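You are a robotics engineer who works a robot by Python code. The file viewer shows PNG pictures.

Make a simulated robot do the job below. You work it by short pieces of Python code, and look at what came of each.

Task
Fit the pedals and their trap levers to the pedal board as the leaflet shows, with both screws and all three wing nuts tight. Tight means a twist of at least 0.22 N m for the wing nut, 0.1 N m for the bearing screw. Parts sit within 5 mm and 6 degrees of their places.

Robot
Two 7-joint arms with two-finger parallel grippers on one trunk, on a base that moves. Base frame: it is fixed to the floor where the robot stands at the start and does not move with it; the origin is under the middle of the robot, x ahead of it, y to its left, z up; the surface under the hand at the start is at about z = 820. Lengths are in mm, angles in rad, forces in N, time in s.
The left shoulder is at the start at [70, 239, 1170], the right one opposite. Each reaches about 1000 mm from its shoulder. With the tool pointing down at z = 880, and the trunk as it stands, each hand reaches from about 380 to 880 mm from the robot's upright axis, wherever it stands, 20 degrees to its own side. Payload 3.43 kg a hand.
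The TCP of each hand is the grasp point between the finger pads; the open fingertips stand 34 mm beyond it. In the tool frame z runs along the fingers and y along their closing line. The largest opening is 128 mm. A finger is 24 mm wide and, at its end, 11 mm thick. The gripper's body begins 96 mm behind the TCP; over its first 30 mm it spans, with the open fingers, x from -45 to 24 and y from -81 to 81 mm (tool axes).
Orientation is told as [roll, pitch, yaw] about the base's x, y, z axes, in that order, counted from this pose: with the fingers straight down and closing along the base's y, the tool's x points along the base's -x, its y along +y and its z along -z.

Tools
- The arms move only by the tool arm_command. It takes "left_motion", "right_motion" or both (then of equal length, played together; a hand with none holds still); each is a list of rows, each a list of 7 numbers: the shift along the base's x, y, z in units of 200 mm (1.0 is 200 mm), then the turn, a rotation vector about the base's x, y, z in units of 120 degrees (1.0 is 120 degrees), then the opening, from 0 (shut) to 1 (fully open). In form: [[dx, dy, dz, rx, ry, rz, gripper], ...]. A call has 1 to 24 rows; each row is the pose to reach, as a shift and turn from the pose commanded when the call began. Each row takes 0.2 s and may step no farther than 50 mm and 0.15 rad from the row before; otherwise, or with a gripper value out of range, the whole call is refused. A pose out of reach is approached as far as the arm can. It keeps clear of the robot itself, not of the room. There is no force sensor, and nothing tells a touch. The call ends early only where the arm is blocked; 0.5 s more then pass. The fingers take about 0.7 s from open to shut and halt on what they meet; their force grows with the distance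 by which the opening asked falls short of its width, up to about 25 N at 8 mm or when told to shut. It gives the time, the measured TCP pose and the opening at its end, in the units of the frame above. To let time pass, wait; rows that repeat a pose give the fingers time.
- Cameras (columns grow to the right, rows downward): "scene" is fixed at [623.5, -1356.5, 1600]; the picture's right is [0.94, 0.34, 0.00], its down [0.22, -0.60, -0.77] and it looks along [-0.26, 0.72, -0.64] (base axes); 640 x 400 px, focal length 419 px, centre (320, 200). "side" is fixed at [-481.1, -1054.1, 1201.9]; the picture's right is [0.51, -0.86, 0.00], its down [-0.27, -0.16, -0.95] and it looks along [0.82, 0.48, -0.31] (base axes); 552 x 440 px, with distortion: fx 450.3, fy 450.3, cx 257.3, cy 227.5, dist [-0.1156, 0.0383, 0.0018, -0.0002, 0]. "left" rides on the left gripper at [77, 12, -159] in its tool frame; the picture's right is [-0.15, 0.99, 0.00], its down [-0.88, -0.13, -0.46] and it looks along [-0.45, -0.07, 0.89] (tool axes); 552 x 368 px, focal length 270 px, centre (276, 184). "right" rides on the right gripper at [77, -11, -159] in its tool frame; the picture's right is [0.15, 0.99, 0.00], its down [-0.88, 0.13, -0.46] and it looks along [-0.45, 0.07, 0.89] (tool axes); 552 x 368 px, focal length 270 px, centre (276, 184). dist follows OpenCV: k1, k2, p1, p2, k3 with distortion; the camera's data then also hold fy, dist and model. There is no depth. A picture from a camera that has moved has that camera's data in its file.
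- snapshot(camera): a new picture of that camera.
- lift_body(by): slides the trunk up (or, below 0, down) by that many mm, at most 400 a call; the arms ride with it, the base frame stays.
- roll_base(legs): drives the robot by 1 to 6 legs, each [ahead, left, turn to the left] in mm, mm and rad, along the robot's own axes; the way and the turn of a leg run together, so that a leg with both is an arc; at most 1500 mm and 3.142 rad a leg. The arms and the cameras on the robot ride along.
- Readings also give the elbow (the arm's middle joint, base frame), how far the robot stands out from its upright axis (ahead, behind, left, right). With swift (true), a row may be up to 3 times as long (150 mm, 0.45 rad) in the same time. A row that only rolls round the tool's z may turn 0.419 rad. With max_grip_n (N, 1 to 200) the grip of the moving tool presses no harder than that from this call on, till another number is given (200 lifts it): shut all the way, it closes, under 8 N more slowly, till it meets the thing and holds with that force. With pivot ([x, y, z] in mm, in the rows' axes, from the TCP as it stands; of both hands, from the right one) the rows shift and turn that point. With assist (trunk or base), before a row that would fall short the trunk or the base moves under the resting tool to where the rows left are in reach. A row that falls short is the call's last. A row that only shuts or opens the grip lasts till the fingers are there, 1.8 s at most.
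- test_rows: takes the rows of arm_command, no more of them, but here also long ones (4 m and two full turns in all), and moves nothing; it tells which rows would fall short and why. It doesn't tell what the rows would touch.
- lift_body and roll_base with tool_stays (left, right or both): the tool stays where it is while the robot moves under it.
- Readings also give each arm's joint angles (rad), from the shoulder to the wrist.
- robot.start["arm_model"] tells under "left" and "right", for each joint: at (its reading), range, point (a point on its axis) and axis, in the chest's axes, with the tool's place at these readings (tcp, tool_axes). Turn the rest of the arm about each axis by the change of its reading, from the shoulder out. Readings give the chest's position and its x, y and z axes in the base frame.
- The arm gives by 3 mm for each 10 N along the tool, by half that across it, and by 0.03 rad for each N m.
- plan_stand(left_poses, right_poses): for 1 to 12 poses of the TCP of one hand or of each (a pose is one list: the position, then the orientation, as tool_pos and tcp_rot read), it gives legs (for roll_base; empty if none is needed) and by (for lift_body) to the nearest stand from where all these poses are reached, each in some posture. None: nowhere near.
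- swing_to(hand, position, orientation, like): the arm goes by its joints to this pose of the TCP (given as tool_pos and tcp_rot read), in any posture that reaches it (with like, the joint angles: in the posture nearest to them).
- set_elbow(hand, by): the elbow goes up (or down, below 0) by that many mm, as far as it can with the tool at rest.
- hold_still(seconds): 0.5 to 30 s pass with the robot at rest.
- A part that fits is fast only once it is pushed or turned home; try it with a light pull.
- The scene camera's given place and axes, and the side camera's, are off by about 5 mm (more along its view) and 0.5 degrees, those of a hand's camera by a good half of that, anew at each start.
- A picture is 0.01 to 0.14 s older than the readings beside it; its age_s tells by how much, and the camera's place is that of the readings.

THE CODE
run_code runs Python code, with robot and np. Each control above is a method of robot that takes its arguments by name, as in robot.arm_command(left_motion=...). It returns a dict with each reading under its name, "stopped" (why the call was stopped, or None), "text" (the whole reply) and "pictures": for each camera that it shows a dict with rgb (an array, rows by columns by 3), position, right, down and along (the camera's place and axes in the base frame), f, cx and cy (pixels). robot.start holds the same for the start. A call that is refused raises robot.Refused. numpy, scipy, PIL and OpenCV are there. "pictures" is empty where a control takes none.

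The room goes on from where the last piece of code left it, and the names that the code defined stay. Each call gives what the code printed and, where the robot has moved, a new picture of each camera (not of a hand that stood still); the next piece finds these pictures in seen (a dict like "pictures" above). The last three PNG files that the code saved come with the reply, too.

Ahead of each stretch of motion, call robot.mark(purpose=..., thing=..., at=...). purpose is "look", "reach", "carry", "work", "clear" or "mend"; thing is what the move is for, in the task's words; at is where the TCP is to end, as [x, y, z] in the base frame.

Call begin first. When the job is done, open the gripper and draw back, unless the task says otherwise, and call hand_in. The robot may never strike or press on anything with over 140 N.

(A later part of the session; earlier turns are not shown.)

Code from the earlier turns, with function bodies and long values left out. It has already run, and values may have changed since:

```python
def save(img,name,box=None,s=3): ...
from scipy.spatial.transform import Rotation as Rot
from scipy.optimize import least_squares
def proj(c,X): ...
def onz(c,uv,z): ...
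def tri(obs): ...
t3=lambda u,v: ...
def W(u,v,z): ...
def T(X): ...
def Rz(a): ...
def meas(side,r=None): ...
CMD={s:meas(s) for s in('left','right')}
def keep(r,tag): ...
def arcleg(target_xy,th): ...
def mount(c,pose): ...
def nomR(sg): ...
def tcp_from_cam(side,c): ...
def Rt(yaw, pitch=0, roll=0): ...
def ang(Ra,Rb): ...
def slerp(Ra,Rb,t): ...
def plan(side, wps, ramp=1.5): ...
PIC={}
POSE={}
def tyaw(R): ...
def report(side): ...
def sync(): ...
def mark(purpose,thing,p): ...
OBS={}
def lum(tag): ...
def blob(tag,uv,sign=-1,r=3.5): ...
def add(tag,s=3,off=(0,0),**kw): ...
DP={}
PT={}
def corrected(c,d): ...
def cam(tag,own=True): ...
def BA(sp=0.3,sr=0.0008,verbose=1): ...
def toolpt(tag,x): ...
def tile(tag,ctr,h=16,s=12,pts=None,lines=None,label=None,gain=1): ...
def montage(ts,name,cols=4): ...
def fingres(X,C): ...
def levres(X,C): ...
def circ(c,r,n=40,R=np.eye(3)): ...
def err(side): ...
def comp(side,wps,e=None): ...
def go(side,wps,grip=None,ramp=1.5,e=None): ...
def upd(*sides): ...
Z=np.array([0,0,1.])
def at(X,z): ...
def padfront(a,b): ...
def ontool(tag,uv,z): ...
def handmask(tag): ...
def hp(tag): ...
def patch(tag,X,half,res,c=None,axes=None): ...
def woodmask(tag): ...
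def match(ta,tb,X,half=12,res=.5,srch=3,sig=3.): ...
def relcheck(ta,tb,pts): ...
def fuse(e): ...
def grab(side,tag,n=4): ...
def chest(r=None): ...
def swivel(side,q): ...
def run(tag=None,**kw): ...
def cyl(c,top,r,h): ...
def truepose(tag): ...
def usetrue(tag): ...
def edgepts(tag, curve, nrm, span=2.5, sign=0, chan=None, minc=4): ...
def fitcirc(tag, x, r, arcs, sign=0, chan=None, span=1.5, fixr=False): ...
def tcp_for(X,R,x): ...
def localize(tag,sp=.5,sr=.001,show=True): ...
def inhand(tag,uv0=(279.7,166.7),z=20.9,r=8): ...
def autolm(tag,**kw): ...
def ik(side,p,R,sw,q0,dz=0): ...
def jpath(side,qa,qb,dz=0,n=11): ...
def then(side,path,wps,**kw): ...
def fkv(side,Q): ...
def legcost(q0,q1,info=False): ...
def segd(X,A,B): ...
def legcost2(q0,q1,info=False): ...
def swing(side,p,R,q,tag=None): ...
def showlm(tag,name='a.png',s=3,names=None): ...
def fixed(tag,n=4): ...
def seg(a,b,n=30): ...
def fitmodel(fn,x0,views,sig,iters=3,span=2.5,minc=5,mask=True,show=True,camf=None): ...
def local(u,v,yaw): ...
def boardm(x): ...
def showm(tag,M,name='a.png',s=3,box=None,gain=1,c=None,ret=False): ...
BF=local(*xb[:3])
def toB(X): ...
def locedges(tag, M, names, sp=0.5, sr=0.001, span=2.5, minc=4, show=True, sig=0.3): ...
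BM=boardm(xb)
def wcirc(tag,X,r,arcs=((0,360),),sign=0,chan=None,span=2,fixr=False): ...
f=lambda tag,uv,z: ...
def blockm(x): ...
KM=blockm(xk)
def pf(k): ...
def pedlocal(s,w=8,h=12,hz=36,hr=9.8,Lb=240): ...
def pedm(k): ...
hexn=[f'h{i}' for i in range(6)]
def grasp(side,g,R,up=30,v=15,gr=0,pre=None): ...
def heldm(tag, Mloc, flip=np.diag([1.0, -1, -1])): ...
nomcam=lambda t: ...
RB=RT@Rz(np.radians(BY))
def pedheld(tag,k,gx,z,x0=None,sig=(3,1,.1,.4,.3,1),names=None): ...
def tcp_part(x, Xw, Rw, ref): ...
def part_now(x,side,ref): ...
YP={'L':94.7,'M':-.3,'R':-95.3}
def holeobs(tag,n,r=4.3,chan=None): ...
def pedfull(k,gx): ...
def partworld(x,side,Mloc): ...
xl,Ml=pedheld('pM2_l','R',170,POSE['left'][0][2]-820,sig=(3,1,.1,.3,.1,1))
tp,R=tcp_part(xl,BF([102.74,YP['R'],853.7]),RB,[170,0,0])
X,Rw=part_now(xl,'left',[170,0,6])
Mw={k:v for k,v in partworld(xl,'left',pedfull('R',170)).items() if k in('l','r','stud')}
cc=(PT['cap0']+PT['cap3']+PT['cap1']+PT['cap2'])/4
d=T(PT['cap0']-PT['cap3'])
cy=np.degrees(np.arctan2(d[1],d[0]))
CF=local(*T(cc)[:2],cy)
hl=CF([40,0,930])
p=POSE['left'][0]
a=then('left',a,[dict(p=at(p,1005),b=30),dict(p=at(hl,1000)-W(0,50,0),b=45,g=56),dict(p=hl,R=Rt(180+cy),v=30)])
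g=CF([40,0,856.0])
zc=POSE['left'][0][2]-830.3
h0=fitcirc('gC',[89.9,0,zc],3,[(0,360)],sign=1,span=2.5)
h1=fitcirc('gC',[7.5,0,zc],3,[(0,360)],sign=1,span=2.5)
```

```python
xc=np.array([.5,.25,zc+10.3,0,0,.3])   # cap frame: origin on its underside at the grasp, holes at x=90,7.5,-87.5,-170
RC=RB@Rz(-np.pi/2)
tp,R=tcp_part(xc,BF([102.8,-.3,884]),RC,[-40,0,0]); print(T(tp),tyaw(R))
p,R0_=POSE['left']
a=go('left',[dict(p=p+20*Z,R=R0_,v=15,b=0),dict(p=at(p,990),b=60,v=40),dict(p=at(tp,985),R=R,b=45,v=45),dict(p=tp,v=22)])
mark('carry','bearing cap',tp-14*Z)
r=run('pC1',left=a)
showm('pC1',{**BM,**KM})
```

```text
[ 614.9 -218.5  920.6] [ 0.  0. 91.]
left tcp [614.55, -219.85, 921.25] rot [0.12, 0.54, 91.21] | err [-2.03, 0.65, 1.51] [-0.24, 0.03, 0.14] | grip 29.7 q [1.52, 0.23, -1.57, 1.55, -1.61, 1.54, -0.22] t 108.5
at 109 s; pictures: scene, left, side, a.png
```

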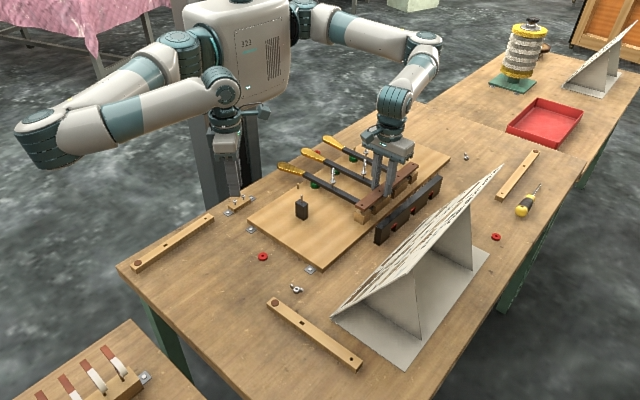

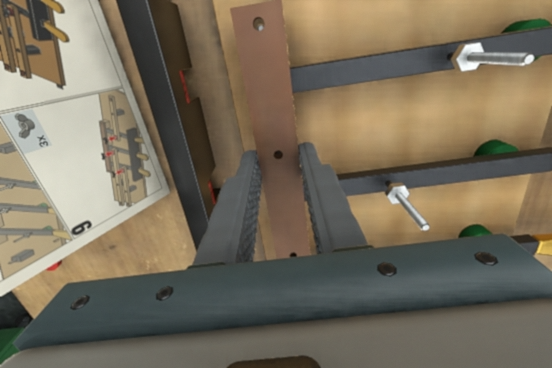

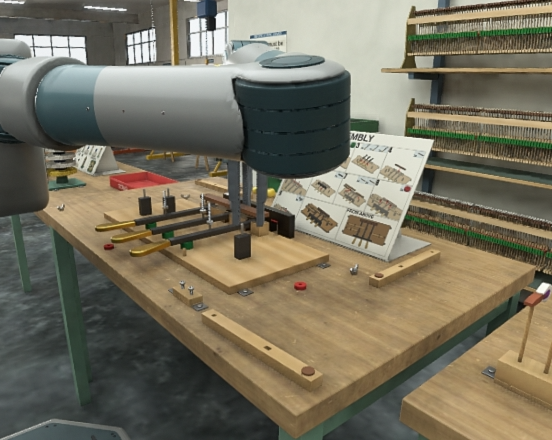

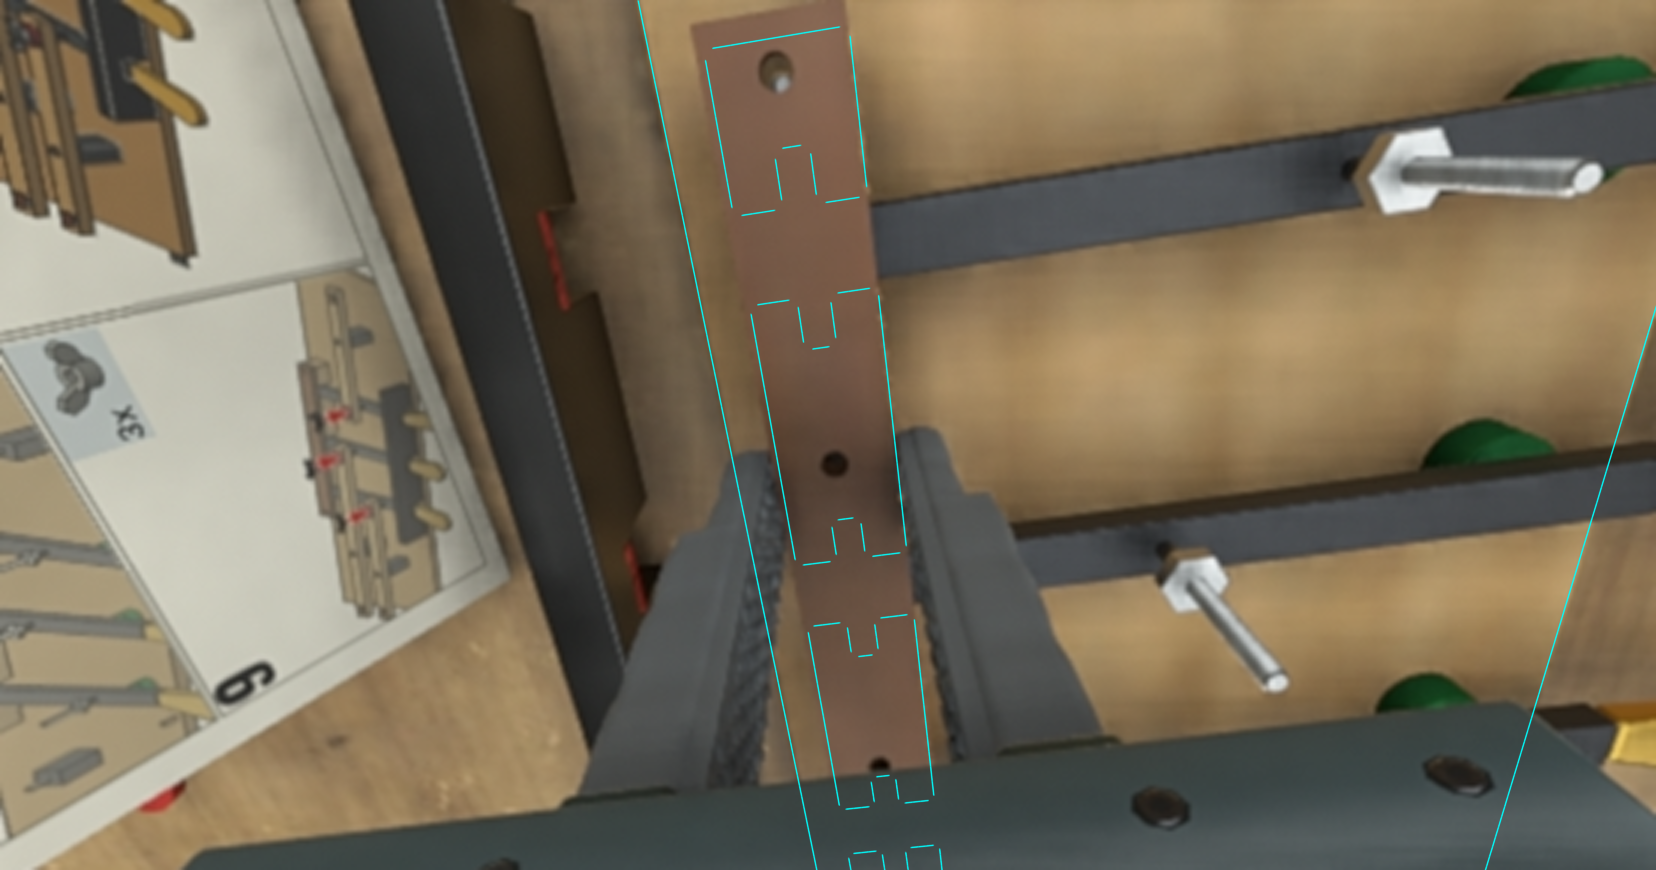

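```python
def hexw(X,z=889.7,hr=9.0):
    V=[X[:2].tolist()+[z]]; V=[np.array(V[0])+RB@[hr*np.cos(a),hr*np.sin(a),0] for a in np.radians(np.arange(0,361,60))]
    return [seg(V[i],V[i+1],7)[1:-1] for i in range(6)]
def fithex(views,x0,z=889.7):
    fn=lambda x:{f'h{i}':s for i,s in enumerate(hexw(BF([x[0],x[1],0]),x[2]))}
    return fitmodel(fn,[*x0,z],[(t,hexn) for t in views],[2,2,1],minc=15,span=1.5)
STUD={'M':fithex(['pR1_l','pR2'],[13.1,.4]),'L':fithex(['pM1_r','pM2_r','pR1_l'],[-46.4,94.8])}
M2={**BM,**{f'm{i}':s for i,s in enumerate(hexw(BF([*STUD['M'][:2],0]),STUD['M'][2]))}}
locedges('pC1',M2,['back','front']+[f'm{i}' for i in range(6)],minc=3)
hs=[fitcirc('pC1',[x,.3,zc],3.2,[a],sign=s,span=2)[0] for x,a,s in((90,(0,360),0),(8,(0,360),1),(-87,(-100,100),1))]; print(np.round(hs,2).tolist())
p,R=POSE['left']; print([np.round(toB(p+R@h),2).tolist() for h in hs])
def capm(x):
    F=lambda P:toolpt('pC1',P); t=np.tan(np.radians(x[1]))
    return {'a':F(seg([-80,x[0]+x[2]-80*t,zc],[96,x[0]+x[2]+96*t,zc],60)),'b':F(seg([-80,x[0]-x[2]-80*t,zc],[96,x[0]-x[2]+96*t,zc],60))}
xx=fitmodel(capm,[.3,.2,15],[('pC1',['a','b'])],[1,1,1],camf=nomcam,mask=False)
print('pin',toB(onz(cam('pC1'),t3(782,84),876)))
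montage([tile('pC1',(259,25),14,20,gain=1.4,pts=proj(cam('pC1'),BF([[102.8,-130.3,876],[102.8,-130.3,869.6]]))),tile('pC1',(293,252),14,20,gain=1.4)],'a.png')
```

```text
x [12.94, 1.95, 887.33] 
sd [0.05, 0.35, 0.58]
pR1_l:h0(5) 0.56  pR1_l:h1(2) -0.65  pR1_l:h2(5) 0.83  pR1_l:h3(5) -0.14  pR1_l:h4(5) -0.23  pR1_l:h5(5) -0.09  pR2:h0(5) 0.11  pR2:h2(5) 0.10  pR2:h3(5) 0.38  pR2:h4(5) 0.43  pR2:h5(5) 0.44
x [-47.1, 96.18, 888.46] 
sd [0.08, 0.15, 0.22]
pM1_r:h0(5) 0.02  pM1_r:h1(3) 0.31  pM1_r:h2(5) 0.57  pM1_r:h3(5) -0.17  pM1_r:h4(5) -0.45  pM1_r:h5(5) -0.19  pM2_r:h0(5) -0.28  pM2_r:h1(3) -0.39  pM2_r:h2(4) -0.02  pM2_r:h3(5) 0.25  pM2_r:h4(5) 0.27  pM2_r:h5(5) 0.29  pR1_l:h0(5) 0.20  pR1_l:h1(3) -0.38  pR1_l:h2(3) -0.14  pR1_l:h3(5) -0.19  pR1_l:h4(5) -0.45  pR1_l:h5(5) 0.32
pC1 dp [-1.27, 0.55, 0.73] [0.02, -0.06, -0.32] back(24)-0.26 front(17)-0.21 m0(5)0.31 m1(4)-0.02 m2(4)-0.07 m3(5)-0.02 m4(5)-0.07 m5(5)0.19 {}
[[90.36, 0.76, 26.29], [8.12, 0.31, 26.29], [-86.59, -0.29, 26.29]]
[[103.3, -131.0, 895.36], [103.42, -48.76, 894.65], [103.66, 45.94, 893.83]]
x [0.28, 0.41, 15.07] 
sd [0.09, 0.09, 0.09]
pC1:a(55) 0.10  pC1:b(31) -0.06
pin [ 103.1 -130.   876. ]
at 109 s; pictures: a.png
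```

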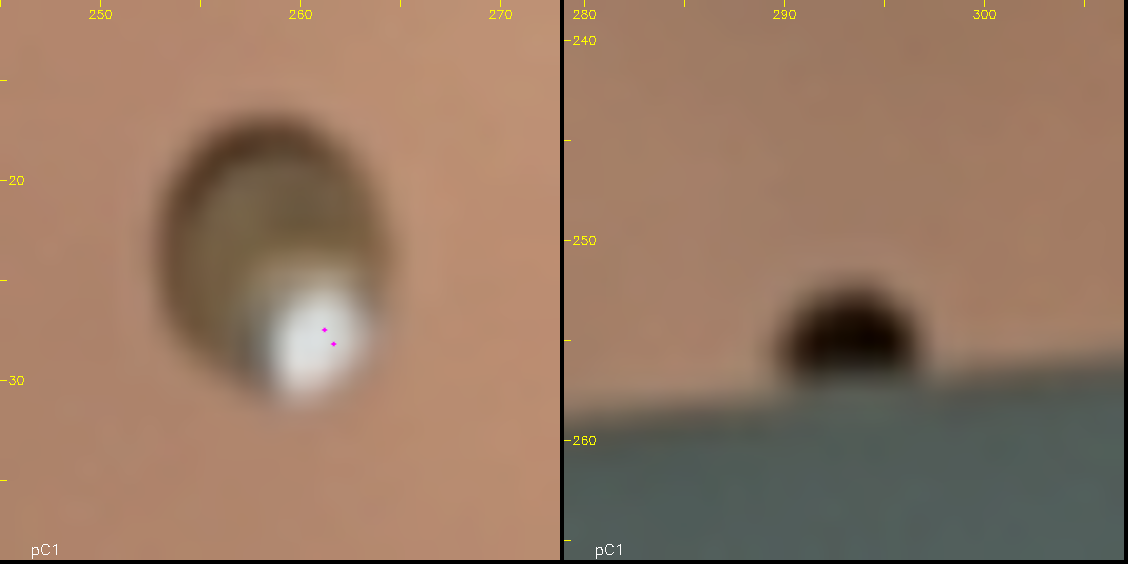

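```python
DP.pop('pC1'); PT['cpRt']=BF([102.8,-130.2,876]); OBS['pC1','cpRt']=(np.array([260.6,28.2]),.4)
BM2=dict(BM); BM2['back']=BF(seg([136.7,-170,836.9],[136.7,-30,836.9],70))
locedges('pC1',BM2,['back'],minc=3)
p,R=POSE['left']; print([np.round(toB(p+R@h),2).tolist() for h in hs]); report('left')
c=cam('pC1'); q=proj(c,BM2['back']); d=np.gradient(q,axis=0); d/=np.linalg.norm(d,axis=1)[:,None]; nr=np.stack([-d[:,1],d[:,0]],1); e,ok=edgepts('pC1',q,nr,2.5,0,None,3)
print(np.round([toB(onz(c,u,836.9))[:2] for u in e[ok]][::4],2).tolist())
for t in('hG2','pC1'): print('cpR',t,toB(onz(cam(t),OBS['hG2','cpR'][0] if t=='hG2' else (260.6,28.2),876)))
print(toB(PT['cpR']),toB(PT['cpL']))
fixed('scene3'); 
Mc={'l':seg([-180,15,10.3],[100,15,10.3]),'r':seg([-180,-15,10.3],[100,-15,10.3])}
showm('scene3',{**partworld(xc,'left',Mc)},s=12,box=(340,150,440,230))
```

```text
pC1 dp [-0.16, 0.43, 0.12] [0.02, 0.02, -0.01] back(56)0.11 {'cpRt': [0.2, 0.1]}
[[102.86, -131.27, 895.89], [102.64, -49.03, 895.14], [102.48, 45.67, 894.28]]
left tcp [614.83, -219.37, 921.36] rot [0.1, 0.52, 91.19] | err [-1.74, 1.12, 1.62] [-0.22, 0.01, 0.12] | grip 29.7 q [1.52, 0.23, -1.57, 1.55, -1.61, 1.54, -0.22] t 108.5
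[[135.51, -170.02], [136.89, -155.79], [136.9, -147.68], [136.9, -139.56], [136.87, -131.44], [137.03, -123.32], [136.83, -115.21], [136.42, -107.11], [136.33, -99.0], [136.38, -90.89], [136.62, -82.76], [136.27, -74.66], [136.25, -66.55], [136.26, -58.43], [136.44, -50.31], [136.37, -42.2], [137.88, -33.97]]
cpR hG2 [ 102.  -129.4  876. ]
cpR pC1 [ 102.9 -130.3  876. ]
[ 101.8 -129.2  875.3] [102.8 129.9 875.2]
at 109 s; pictures: a.png
```

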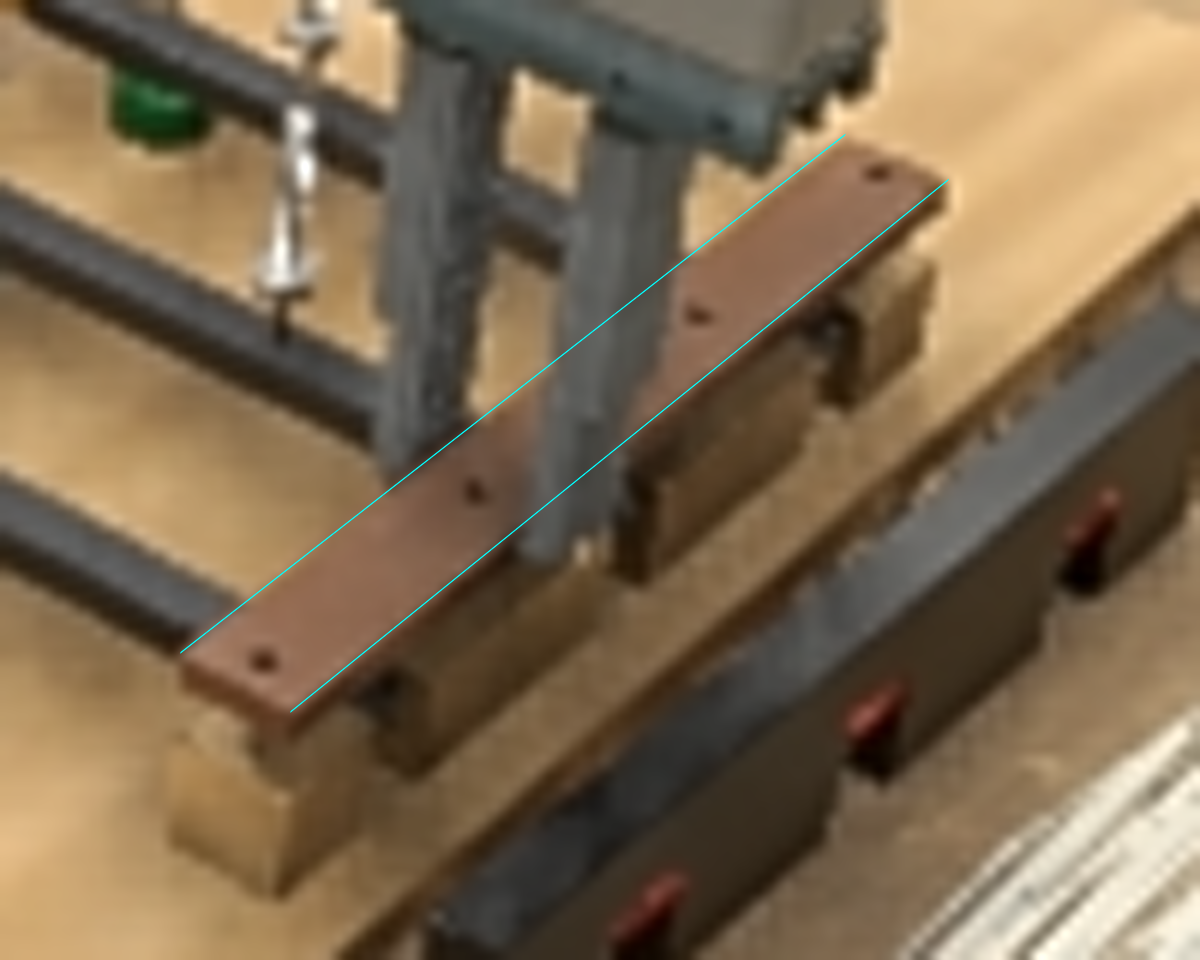

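```python
for t,uv in(('hG2',[(497,337),(497,403),(560,298)]),('gG2',[(104*3,147*3),(107*3,181*3),(151*3,119*3)])): print(t,[np.round(T(onz(cam(t),t3(*u),z)),1).tolist() for u,z in zip(uv,(890,890,820))])
for o in([('hG2',t3(497,337)),('scene',(330+355/7,90+975/7))],[('hG2',t3(497,403)),('scene',(330+318/7,90+955/7)),('stand_l',t3(664,606))],[('start_l',t3(393,582)),('scene',(330+790/7,90+610/7))]):
    X,e=tri([(cam(t),uv) for t,uv in o]); print(T(X),e)
```

```text
hG2 [[704.2, -342.5, 890.0], [686.4, -341.8, 890.0], [701.2, -338.3, 820.0]]
gG2 [[706.3, -343.6, 890.0], [687.4, -342.5, 890.0], [701.7, -337.6, 820.0]]
[ 701.1 -340.3  882.7] [[0.6, 1.4], [0.4, 0.1]]
[ 682.  -336.4  877.9] [[-1.1, -0.1], [0.3, 0.1], [-0.7, -0.3]]
[703.4 -29.7 880.6] [[0.1, 0.3], [-0.2, 0.0]]
at 109 s; pictures: none, as the robot has not moved
```

```python
def raillocal(hl=155,ht=10,h=60):
    # x along the rail (toward +v on the table), y = -u side
    return dict(tf=seg([-hl+3,ht,h],[hl-3,ht,h],100),tb=seg([-hl+3,-ht,h],[hl-3,-ht,h],100),tr=seg([-hl,-ht+2,h],[-hl,ht-2,h],6),tl=seg([hl,-ht+2,h],[hl,ht-2,h],6),
      vrb=seg([-hl,-ht,4],[-hl,-ht,h-4],12),vrf=seg([-hl,ht,4],[-hl,ht,h-4],12),vlf=seg([hl,ht,4],[hl,ht,h-4],12),vlb=seg([hl,-ht,4],[hl,-ht,h-4],12),
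      br=seg([-hl,-ht+2,0],[-hl,ht-2,0],6),bl=seg([hl,-ht+2,0],[hl,ht-2,0],6))
def railm(x):
    F=local(*x[:3]); return {n:F(Pp+[0,0,820]) for n,Pp in raillocal(*x[3:6]).items()}
xr_=fitmodel(railm,[692.3,-184,89.6,155,10,60],[('hG2',['tf','tb','tr','vrb','vrf']),('gG2',['tf','tb','tr','vrb','vrf']),('stand_l',['tb','tr','vrf']),('start_l',['tb','tl','vlf','vlb']),('scene',['tf','tr','vrf','tl']),('side',['tb']),('hp1_l',['vlf','tb'])],[3,3,1,3,2,3],span=3.5,minc=12,iters=5)
RM=railm(xr_)
montage([showm('hG2',RM,s=4,box=(0,50,220,160),ret=1),showm('gG2',RM,s=4,box=(0,90,220,200),ret=1),showm('start_l',RM,s=4,box=(0,120,220,230),ret=1),showm('stand_l',RM,s=4,box=(200,140,420,250),ret=1),showm('pC1',RM,s=2,box=(0,0,440,270),ret=1),showm('hp1_l',RM,s=4,box=(0,150,220,280),ret=1)],'a.png',2)
```

```text
x [693.12, -183.84, 89.69, 154.1, 9.37, 61.72] 
sd [0.1, 0.14, 0.07, 0.11, 0.05, 0.18]
hG2:tf(33) -0.65  hG2:tb(40) 0.40  hG2:tr(6) 0.53  hG2:vrb(10) -0.44  hG2:vrf(12) 0.56  gG2:tf(17) -0.02  gG2:tb(16) 0.31  gG2:tr(6) 0.01  gG2:vrb(11) -1.07  gG2:vrf(12) 0.12  stand_l:tb(82) -0.02  stand_l:tr(6) -0.14  stand_l:vrf(12) 0.10  start_l:tb(66) 0.09  start_l:vlf(10) 0.75  scene:tf(89) 0.15  scene:tr(6) 0.35  scene:vrf(11) -0.03  scene:tl(6) -0.20  side:tb(56) -0.26  hp1_l:vlf(12) -0.24  hp1_l:tb(4) 0.34
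at 109 s; pictures: a.png
```

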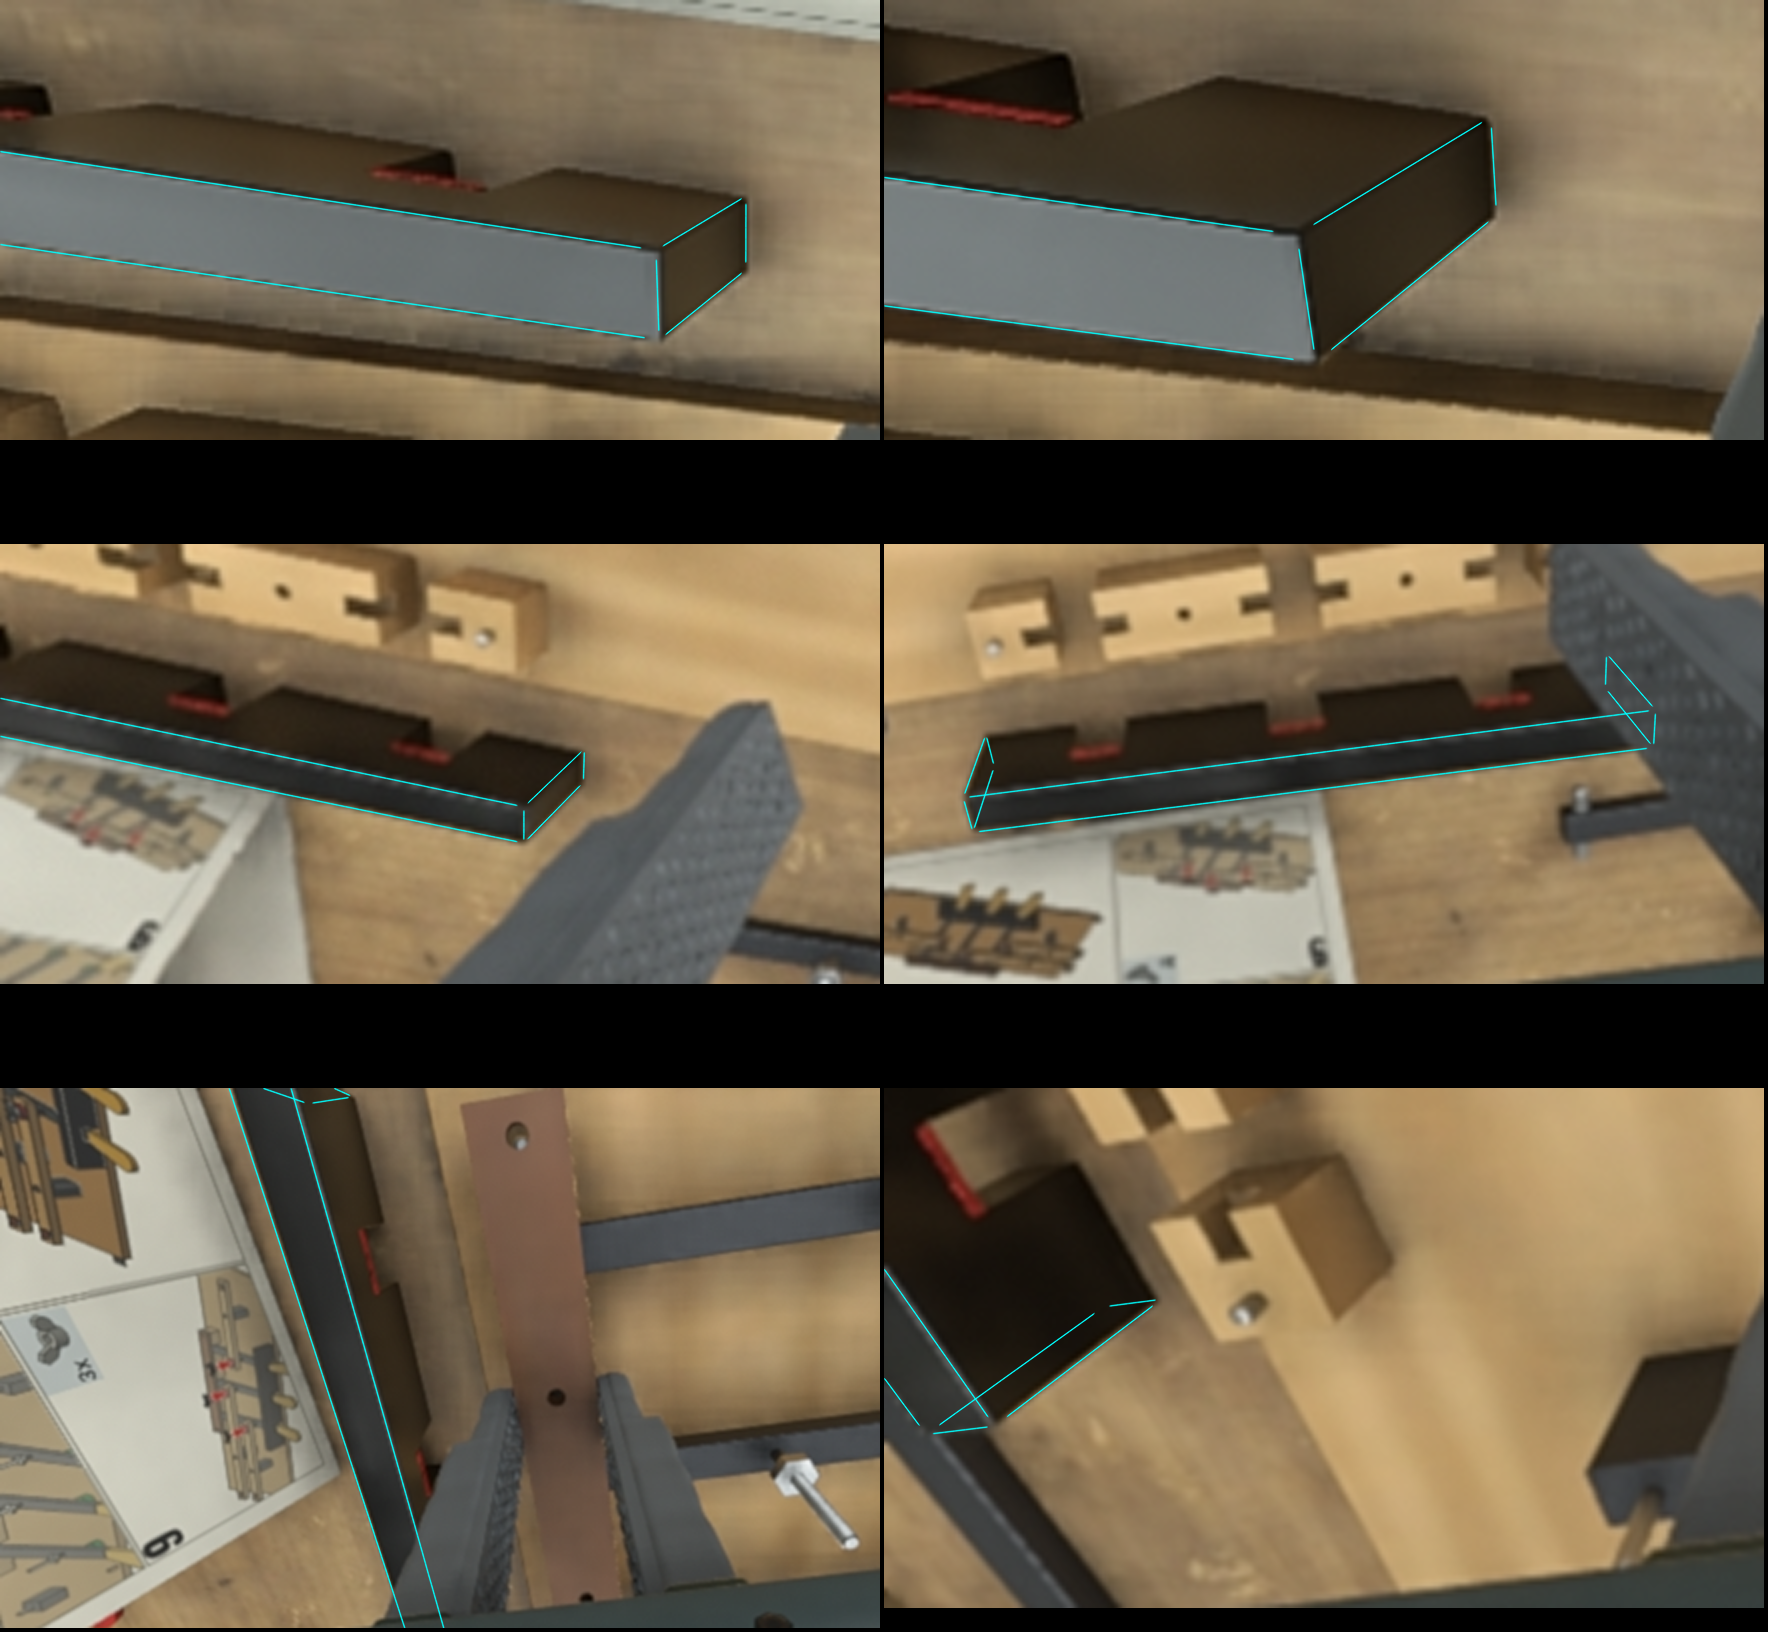

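```python
def linefit(tag,a,b,n=60,span=2.5,minc=8,mask=True):
    c=cam(tag); Pp=seg(a,b,n); q=proj(c,Pp); d=np.gradient(q,axis=0); d/=np.linalg.norm(d,axis=1)[:,None]; nr=np.stack([-d[:,1],d[:,0]],1)
    e,ok=edgepts(tag,q,nr,span,0,None,minc); ok&=(q[:,0]>3)&(q[:,0]<549)&(q[:,1]>3)&(q[:,1]<365); qi=np.clip(q.astype(int),0,[551,367])
    if mask: ok&=woodmask(tag)[qi[:,1],qi[:,0]]>0
    X=np.array([toB(onz(c,u,a[2])) for u in e[ok]]); k=int(abs(toB(b)[1]-toB(a)[1])>abs(toB(b)[0]-toB(a)[0])); s=X[:,k]; o=X[:,1-k]
    r=least_squares(lambda y:y[0]+y[1]*s-o,[o.mean(),0],loss='soft_l1',f_scale=.1)
    print(tag,'n',ok.sum(),'range',s.min().round(),s.max().round(),'offset',round(r.x[0]+r.x[1]*s.mean(),2),'heading',round(np.degrees(r.x[1])*(-1 if k else 1),3),'rms',round(np.std(r.fun),2))
for t in('stand_l','pC1','start_l'): linefit(t,RM['tb'][0],RM['tb'][-1])
for t in('pR1_l','pR2','pC1'):
    linefit(t,BF([-130,9,865.7]),BF([85,9,865.7]))
linefit('pC1',BF([136.7,-160,836.9]),BF([136.7,-30,836.9]),minc=3)
```

```text
stand_l n 52 range -157.0 124.0 offset 191.97 heading -0.204 rms 1.16
pC1 n 30 range -152.0 -4.0 offset 189.25 heading -1.22 rms 0.06
start_l n 39 range -60.0 134.0 offset 191.64 heading -1.172 rms 0.21
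pR1_l n 46 range -130.0 48.0 offset 9.76 heading 0.029 rms 0.38
pR2 n 50 range -130.0 48.0 offset 10.16 heading 0.038 rms 0.56
pC1 n 37 range -123.0 23.0 offset 9.51 heading 0.017 rms 0.16
pC1 n 51 range -153.0 -43.0 offset 136.62 heading 0.344 rms 0.15
at 109 s; pictures: none, as the robot has not moved
```

```python
OBS.pop(('pC1','cpRt'))
xc=np.array([.4,.27,36.8,0,0,.28])
X,Rw=part_now(xc,'left',[90,0,0]); print(toB(X),np.degrees(Rot.from_matrix(RC.T@Rw).as_rotvec())); print(toB(part_now(xc,'left',[-170,0,0])[0]))
xc[5]=.30
tp,R=tcp_part(xc,BF([102.85,-130.25,869.2]),RC,[90,0,0])
mark('carry','bearing cap',tp)
r=run('pC2',left=go('left',[dict(p=tp+11*Z,R=R,v=2.5,b=0,w=.005),dict(p=tp,v=3.5)]))
print(toB(part_now(xc,'left',[90,0,0])[0]),toB(part_now(xc,'left',[-170,0,0])[0]))
print([np.round(fitcirc('pC2',[x,.3,zc],3.2,[a],sign=s,span=2)[0],2).tolist() for x,a,s in((8,(0,360),1),(-87,(-100,100),1))])
fixed('scene3')
montage([tile('pC2',(259,25),14,20,gain=1.4),showm('scene3',{},s=10,box=(340,160,430,230),ret=1)],'a.png')
```

```text
[ 102.9 -131.4  885.4] [-0.1 -0.5  0.2]
[102.1 128.6 883. ]
left tcp [616.37, -219.18, 909.34] rot [-0.12, -0.5, 90.56] | err [-0.38, 0.48, 4.96] [0.28, -0.1, -0.33] | grip 29.7 q [1.51, 0.22, -1.59, 1.54, -1.63, 1.54, -0.24] t 110.1
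[ 103.6 -130.6  871.8] [105.6 129.4 874. ]
[[8.13, 0.29, 26.29], [-88.66, -0.17, 26.29]]
at 110 s; pictures: scene, left, side, a.png
```

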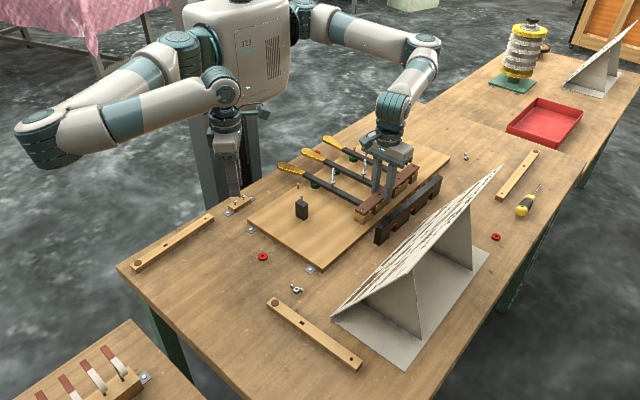

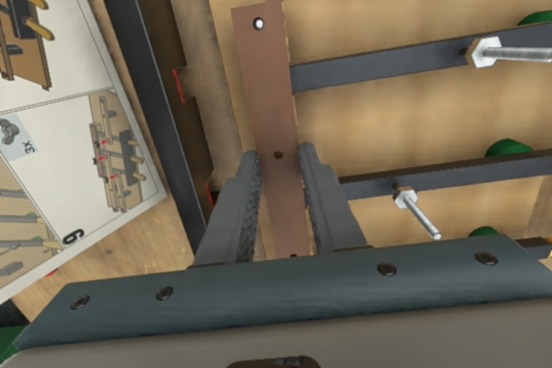

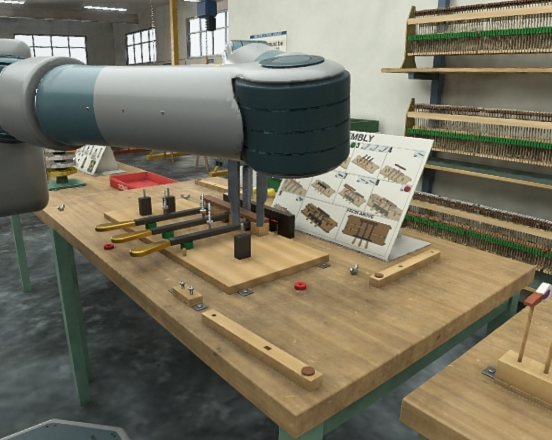

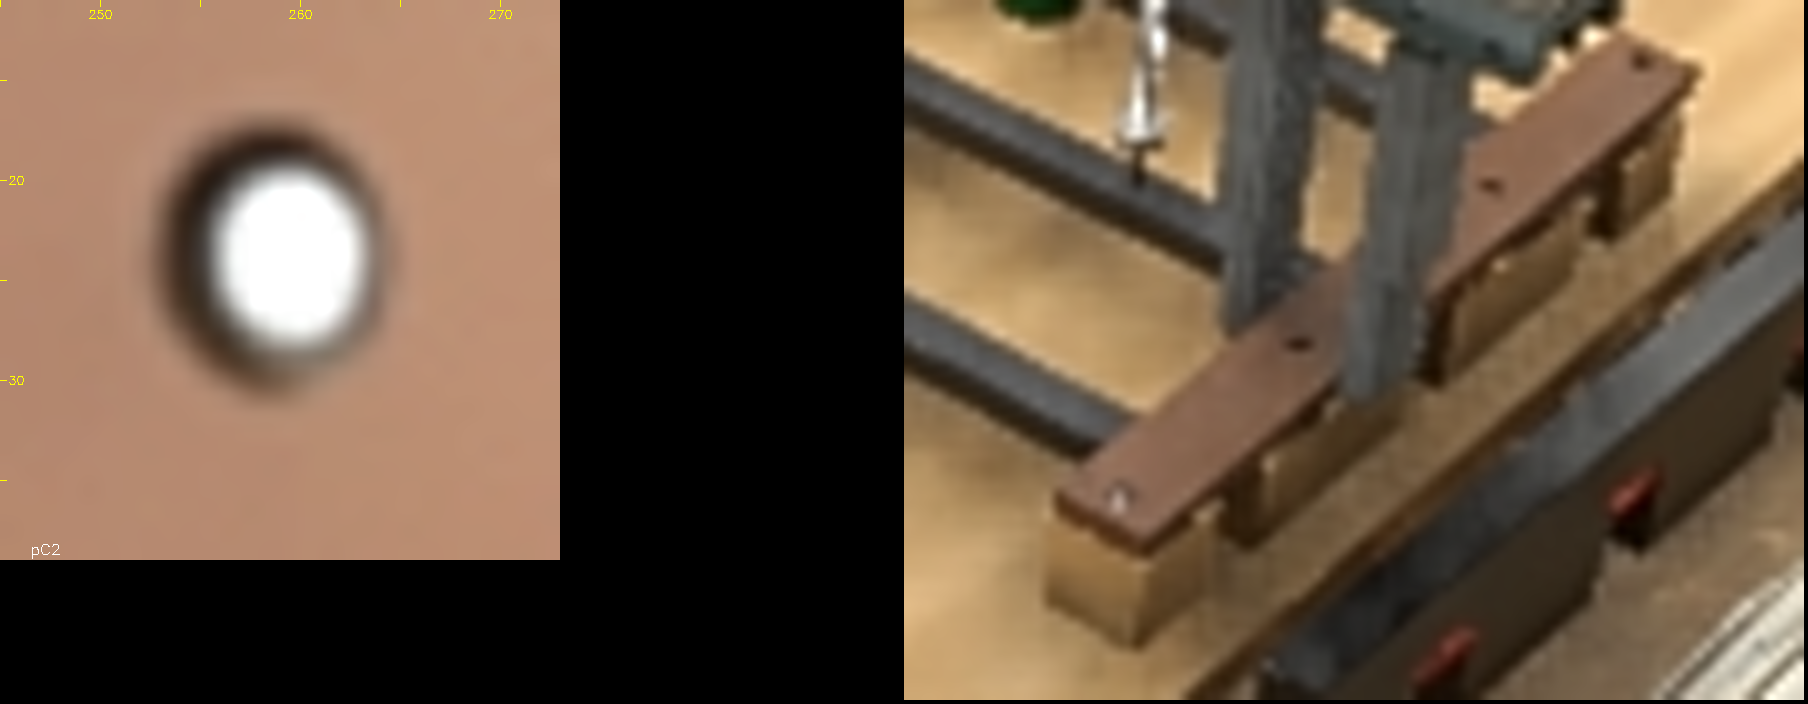

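```python
DP['pC2']=np.zeros(6)
for t in('pC1','pC2'):
    linefit(t,RM['tb'][0]+W(-2,0,0),RM['tb'][-1]+W(-2,0,0),span=3); linefit(t,BF([-130,9,865.7]),BF([85,9,865.7])); linefit(t,BF([136.7,-160,836.9]),BF([136.7,-30,836.9]),minc=3)
    hs_=[fitcirc(t,[x,.3,26.8],3.2,[a],sign=s,span=2)[0] for x,a,s in((90,(0,360),1),(8,(0,360),1),(-87,(-100,100),1))]; p,R=truepose(t)
    print(np.round(hs_,2).tolist(),[np.round(toB(p+R@h),2).tolist() for h in hs_])
    e=PIC[t]; print(tyaw(e['raw'][1]).round(2).tolist(),tyaw(e['pose'][1]).round(2).tolist(),tyaw(e['cmd'][1]).round(2).tolist(),e['q'])
```

```text
pC1 n 30 range -152.0 -3.0 offset 189.26 heading -1.228 rms 0.05
pC1 n 37 range -123.0 23.0 offset 9.51 heading 0.017 rms 0.16
pC1 n 51 range -153.0 -43.0 offset 136.62 heading 0.344 rms 0.15
[[90.3, 0.79, 26.8], [7.92, 0.29, 26.8], [-87.03, -0.32, 26.8]] [[102.83, -131.22, 895.39], [102.67, -48.84, 894.63], [102.51, 46.11, 893.77]]
[0.13, 0.52, 91.2] [0.11, 0.57, 91.21] [0.09, 0.3, 91.06] [1.525, 0.227, -1.574, 1.548, -1.614, 1.545, -0.225]
Traceback (most recent call last):
  File "code74", line 4, in <module>
    linefit(t,RM['tb'][0]+W(-2,0,0),RM['tb'][-1]+W(-2,0,0),span=3); linefit(t,BF([-130,9,865.7]),BF([85,9,865.7])); linefit(t,BF([136.7,-160,836.9]),BF([136.7,-30,836.9]),minc=3)
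    ~~~~~~~^^^^^^^^^^^^^^^^^^^^^^^^^^^^^^^^^^^^^^^^^^^^^^^^^^^^^^^
  File "code72", line 6, in linefit
    X=np.array([toB(onz(c,u,a[2])) for u in e[ok]]); k=int(abs(toB(b)[1]-toB(a)[1])>abs(toB(b)[0]-toB(a)[0])); s=X[:,k]; o=X[:,1-k]
                                                                                                                 ~^^^^^
IndexError: too many indices for array: array is 1-dimensional, but 2 were indexed
at 110 s; pictures: none, as the robot has not moved
```

```python
t='pC2'
for f in(lambda:linefit(t,RM['tb'][0]+W(-1,0,0),RM['tb'][-1]+W(-1,0,0),span=6),lambda:linefit(t,BF([-130,9,865.7]),BF([85,9,865.7]),span=3),lambda:linefit(t,BF([136.7,-160,836.9]),BF([136.7,-30,836.9]),minc=3,span=4)):
    try: f()
    except Exception as e: print('miss')
hs_=[fitcirc(t,[x,.3,26.8],3.2,[a],sign=s,span=2)[0] for x,a,s in((90,(0,360),1),(8,(0,360),1),(-88,(-100,100),1))]; p,R=truepose(t)
print(np.round(hs_,2).tolist(),[np.round(toB(p+R@h),2).tolist() for h in hs_])
e=PIC[t]; print(tyaw(e['raw'][1]).round(2).tolist(),tyaw(e['pose'][1]).round(2).tolist(),tyaw(e['cmd'][1]).round(2).tolist(),e['q'])
showm('pC2',{**RM,**BM})
```

```text
pC2 n 29 range -152.0 -8.0 offset 190.24 heading -1.287 rms 0.07
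pC2 n 37 range -108.0 27.0 offset 8.59 heading 0.049 rms 0.63
pC2 n 48 range -149.0 -45.0 offset 137.51 heading 0.341 rms 0.16
[[90.26, 0.94, 26.8], [7.94, 0.27, 26.8], [-89.15, -0.21, 26.8]] [[103.34, -130.53, 881.76], [104.24, -48.21, 882.47], [104.99, 48.87, 883.31]]
[-0.18, -0.48, 90.6] [-0.06, -0.52, 90.53] [-0.01, -0.22, 90.9] [1.513, 0.216, -1.592, 1.538, -1.634, 1.541, -0.236]
at 110 s; pictures: a.png
```

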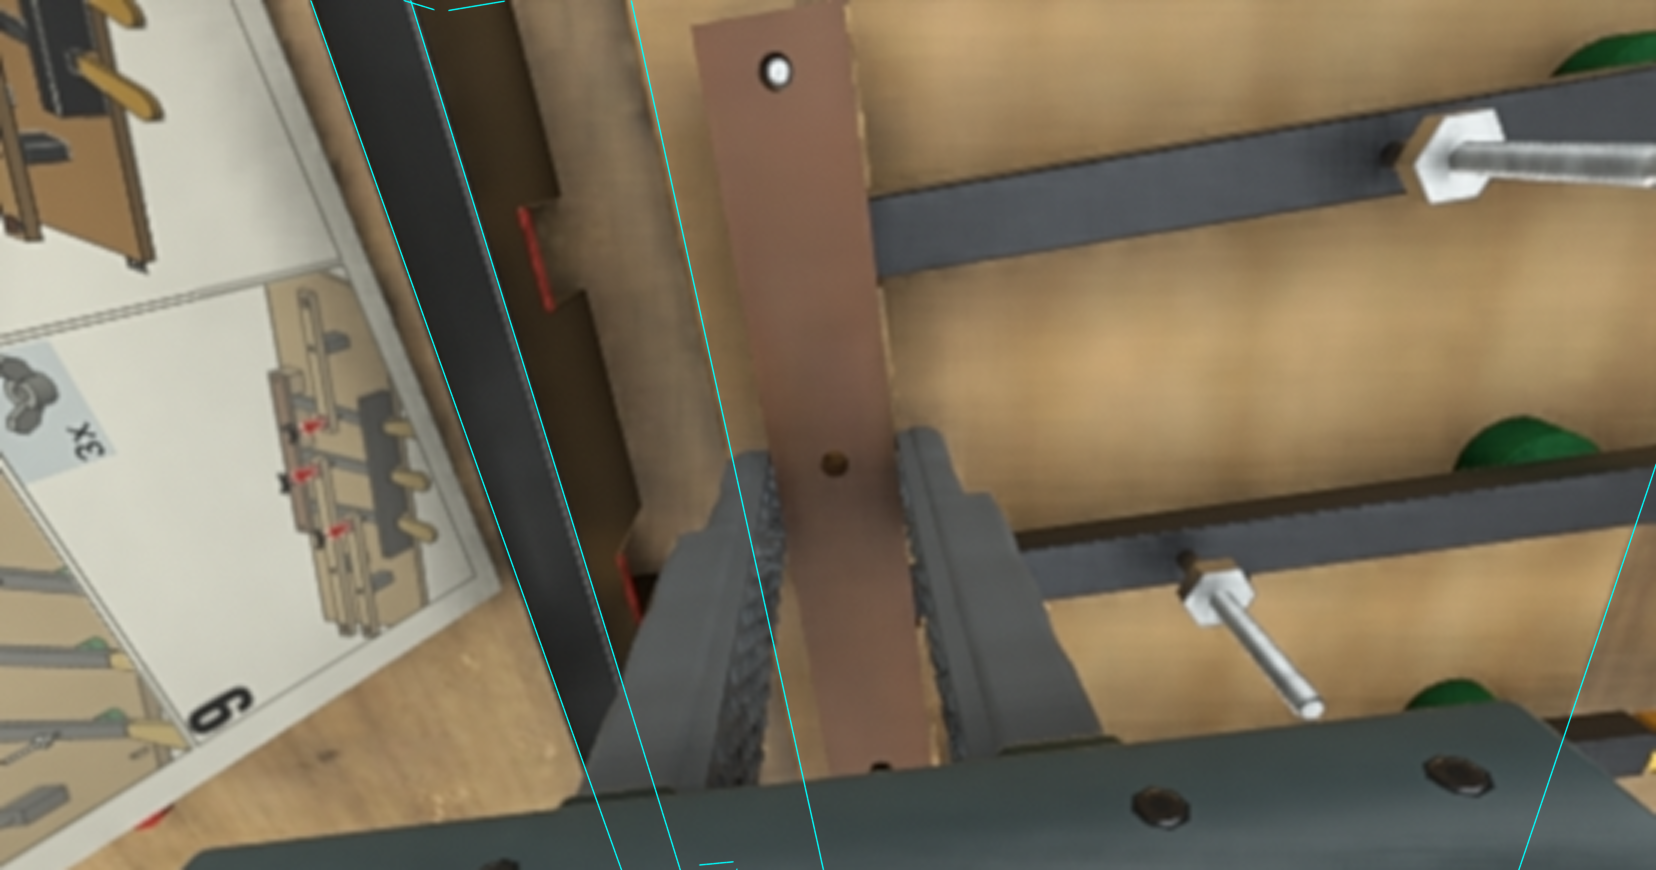

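```python
def about(pose,X,rv,shift=0):
    p,R=pose; Q=Rot.from_rotvec(rv).as_matrix(); return X+Q@(p-X)+shift,Q@R
pin=POSE['left'][0]+POSE['left'][1]@[90.3,.9,36]; pinc=pin-(POSE['left'][0]-CMD['left'][0])
a=[(*about(CMD['left'],pinc,np.radians(.6*t)*Z,1.0*t*Z),0) for t in(.33,.67,1)]
mark('mend','bearing cap',POSE['left'][0])
r=run('pC3',left=a)
def capcheck(t):
    hs_=[fitcirc(t,[x,.3,26.8],3.2,[a],sign=s,span=2)[0] for x,a,s in((90,(0,360),1),(8,(0,360),1),(-88,(-100,100),1))]; p,R=truepose(t)
    print(np.round(hs_,2).tolist(),[np.round(toB(p+R@h),2).tolist() for h in hs_])
    linefit(t,RM['tb'][0]+W(-1,0,0),RM['tb'][-1]+W(-1,0,0),span=6)
capcheck('pC3'); fixed('scene3')
montage([showm('pC3',{},s=3,box=(200,0,350,270),ret=1),showm('scene3',{},s=10,box=(340,160,430,230),ret=1)],'a.png')
```

```text
left tcp [616.07, -218.93, 907.34] rot [-0.17, 0.11, 91.31] | err [0.26, 0.74, 1.97] [-0.33, -0.17, -0.19] | grip 29.7 q [1.51, 0.22, -1.59, 1.55, -1.64, 1.53, -0.22] t 111.1
[[90.09, 1.13, 26.8], [7.97, 0.31, 26.8], [-88.5, -0.41, 26.8]] [[104.05, -130.4, 880.72], [104.03, -48.28, 880.56], [103.75, 48.19, 880.37]]
pC3 n 30 range -152.0 -3.0 offset 190.65 heading -1.229 rms 0.07
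at 111 s; pictures: scene, side, a.png
```

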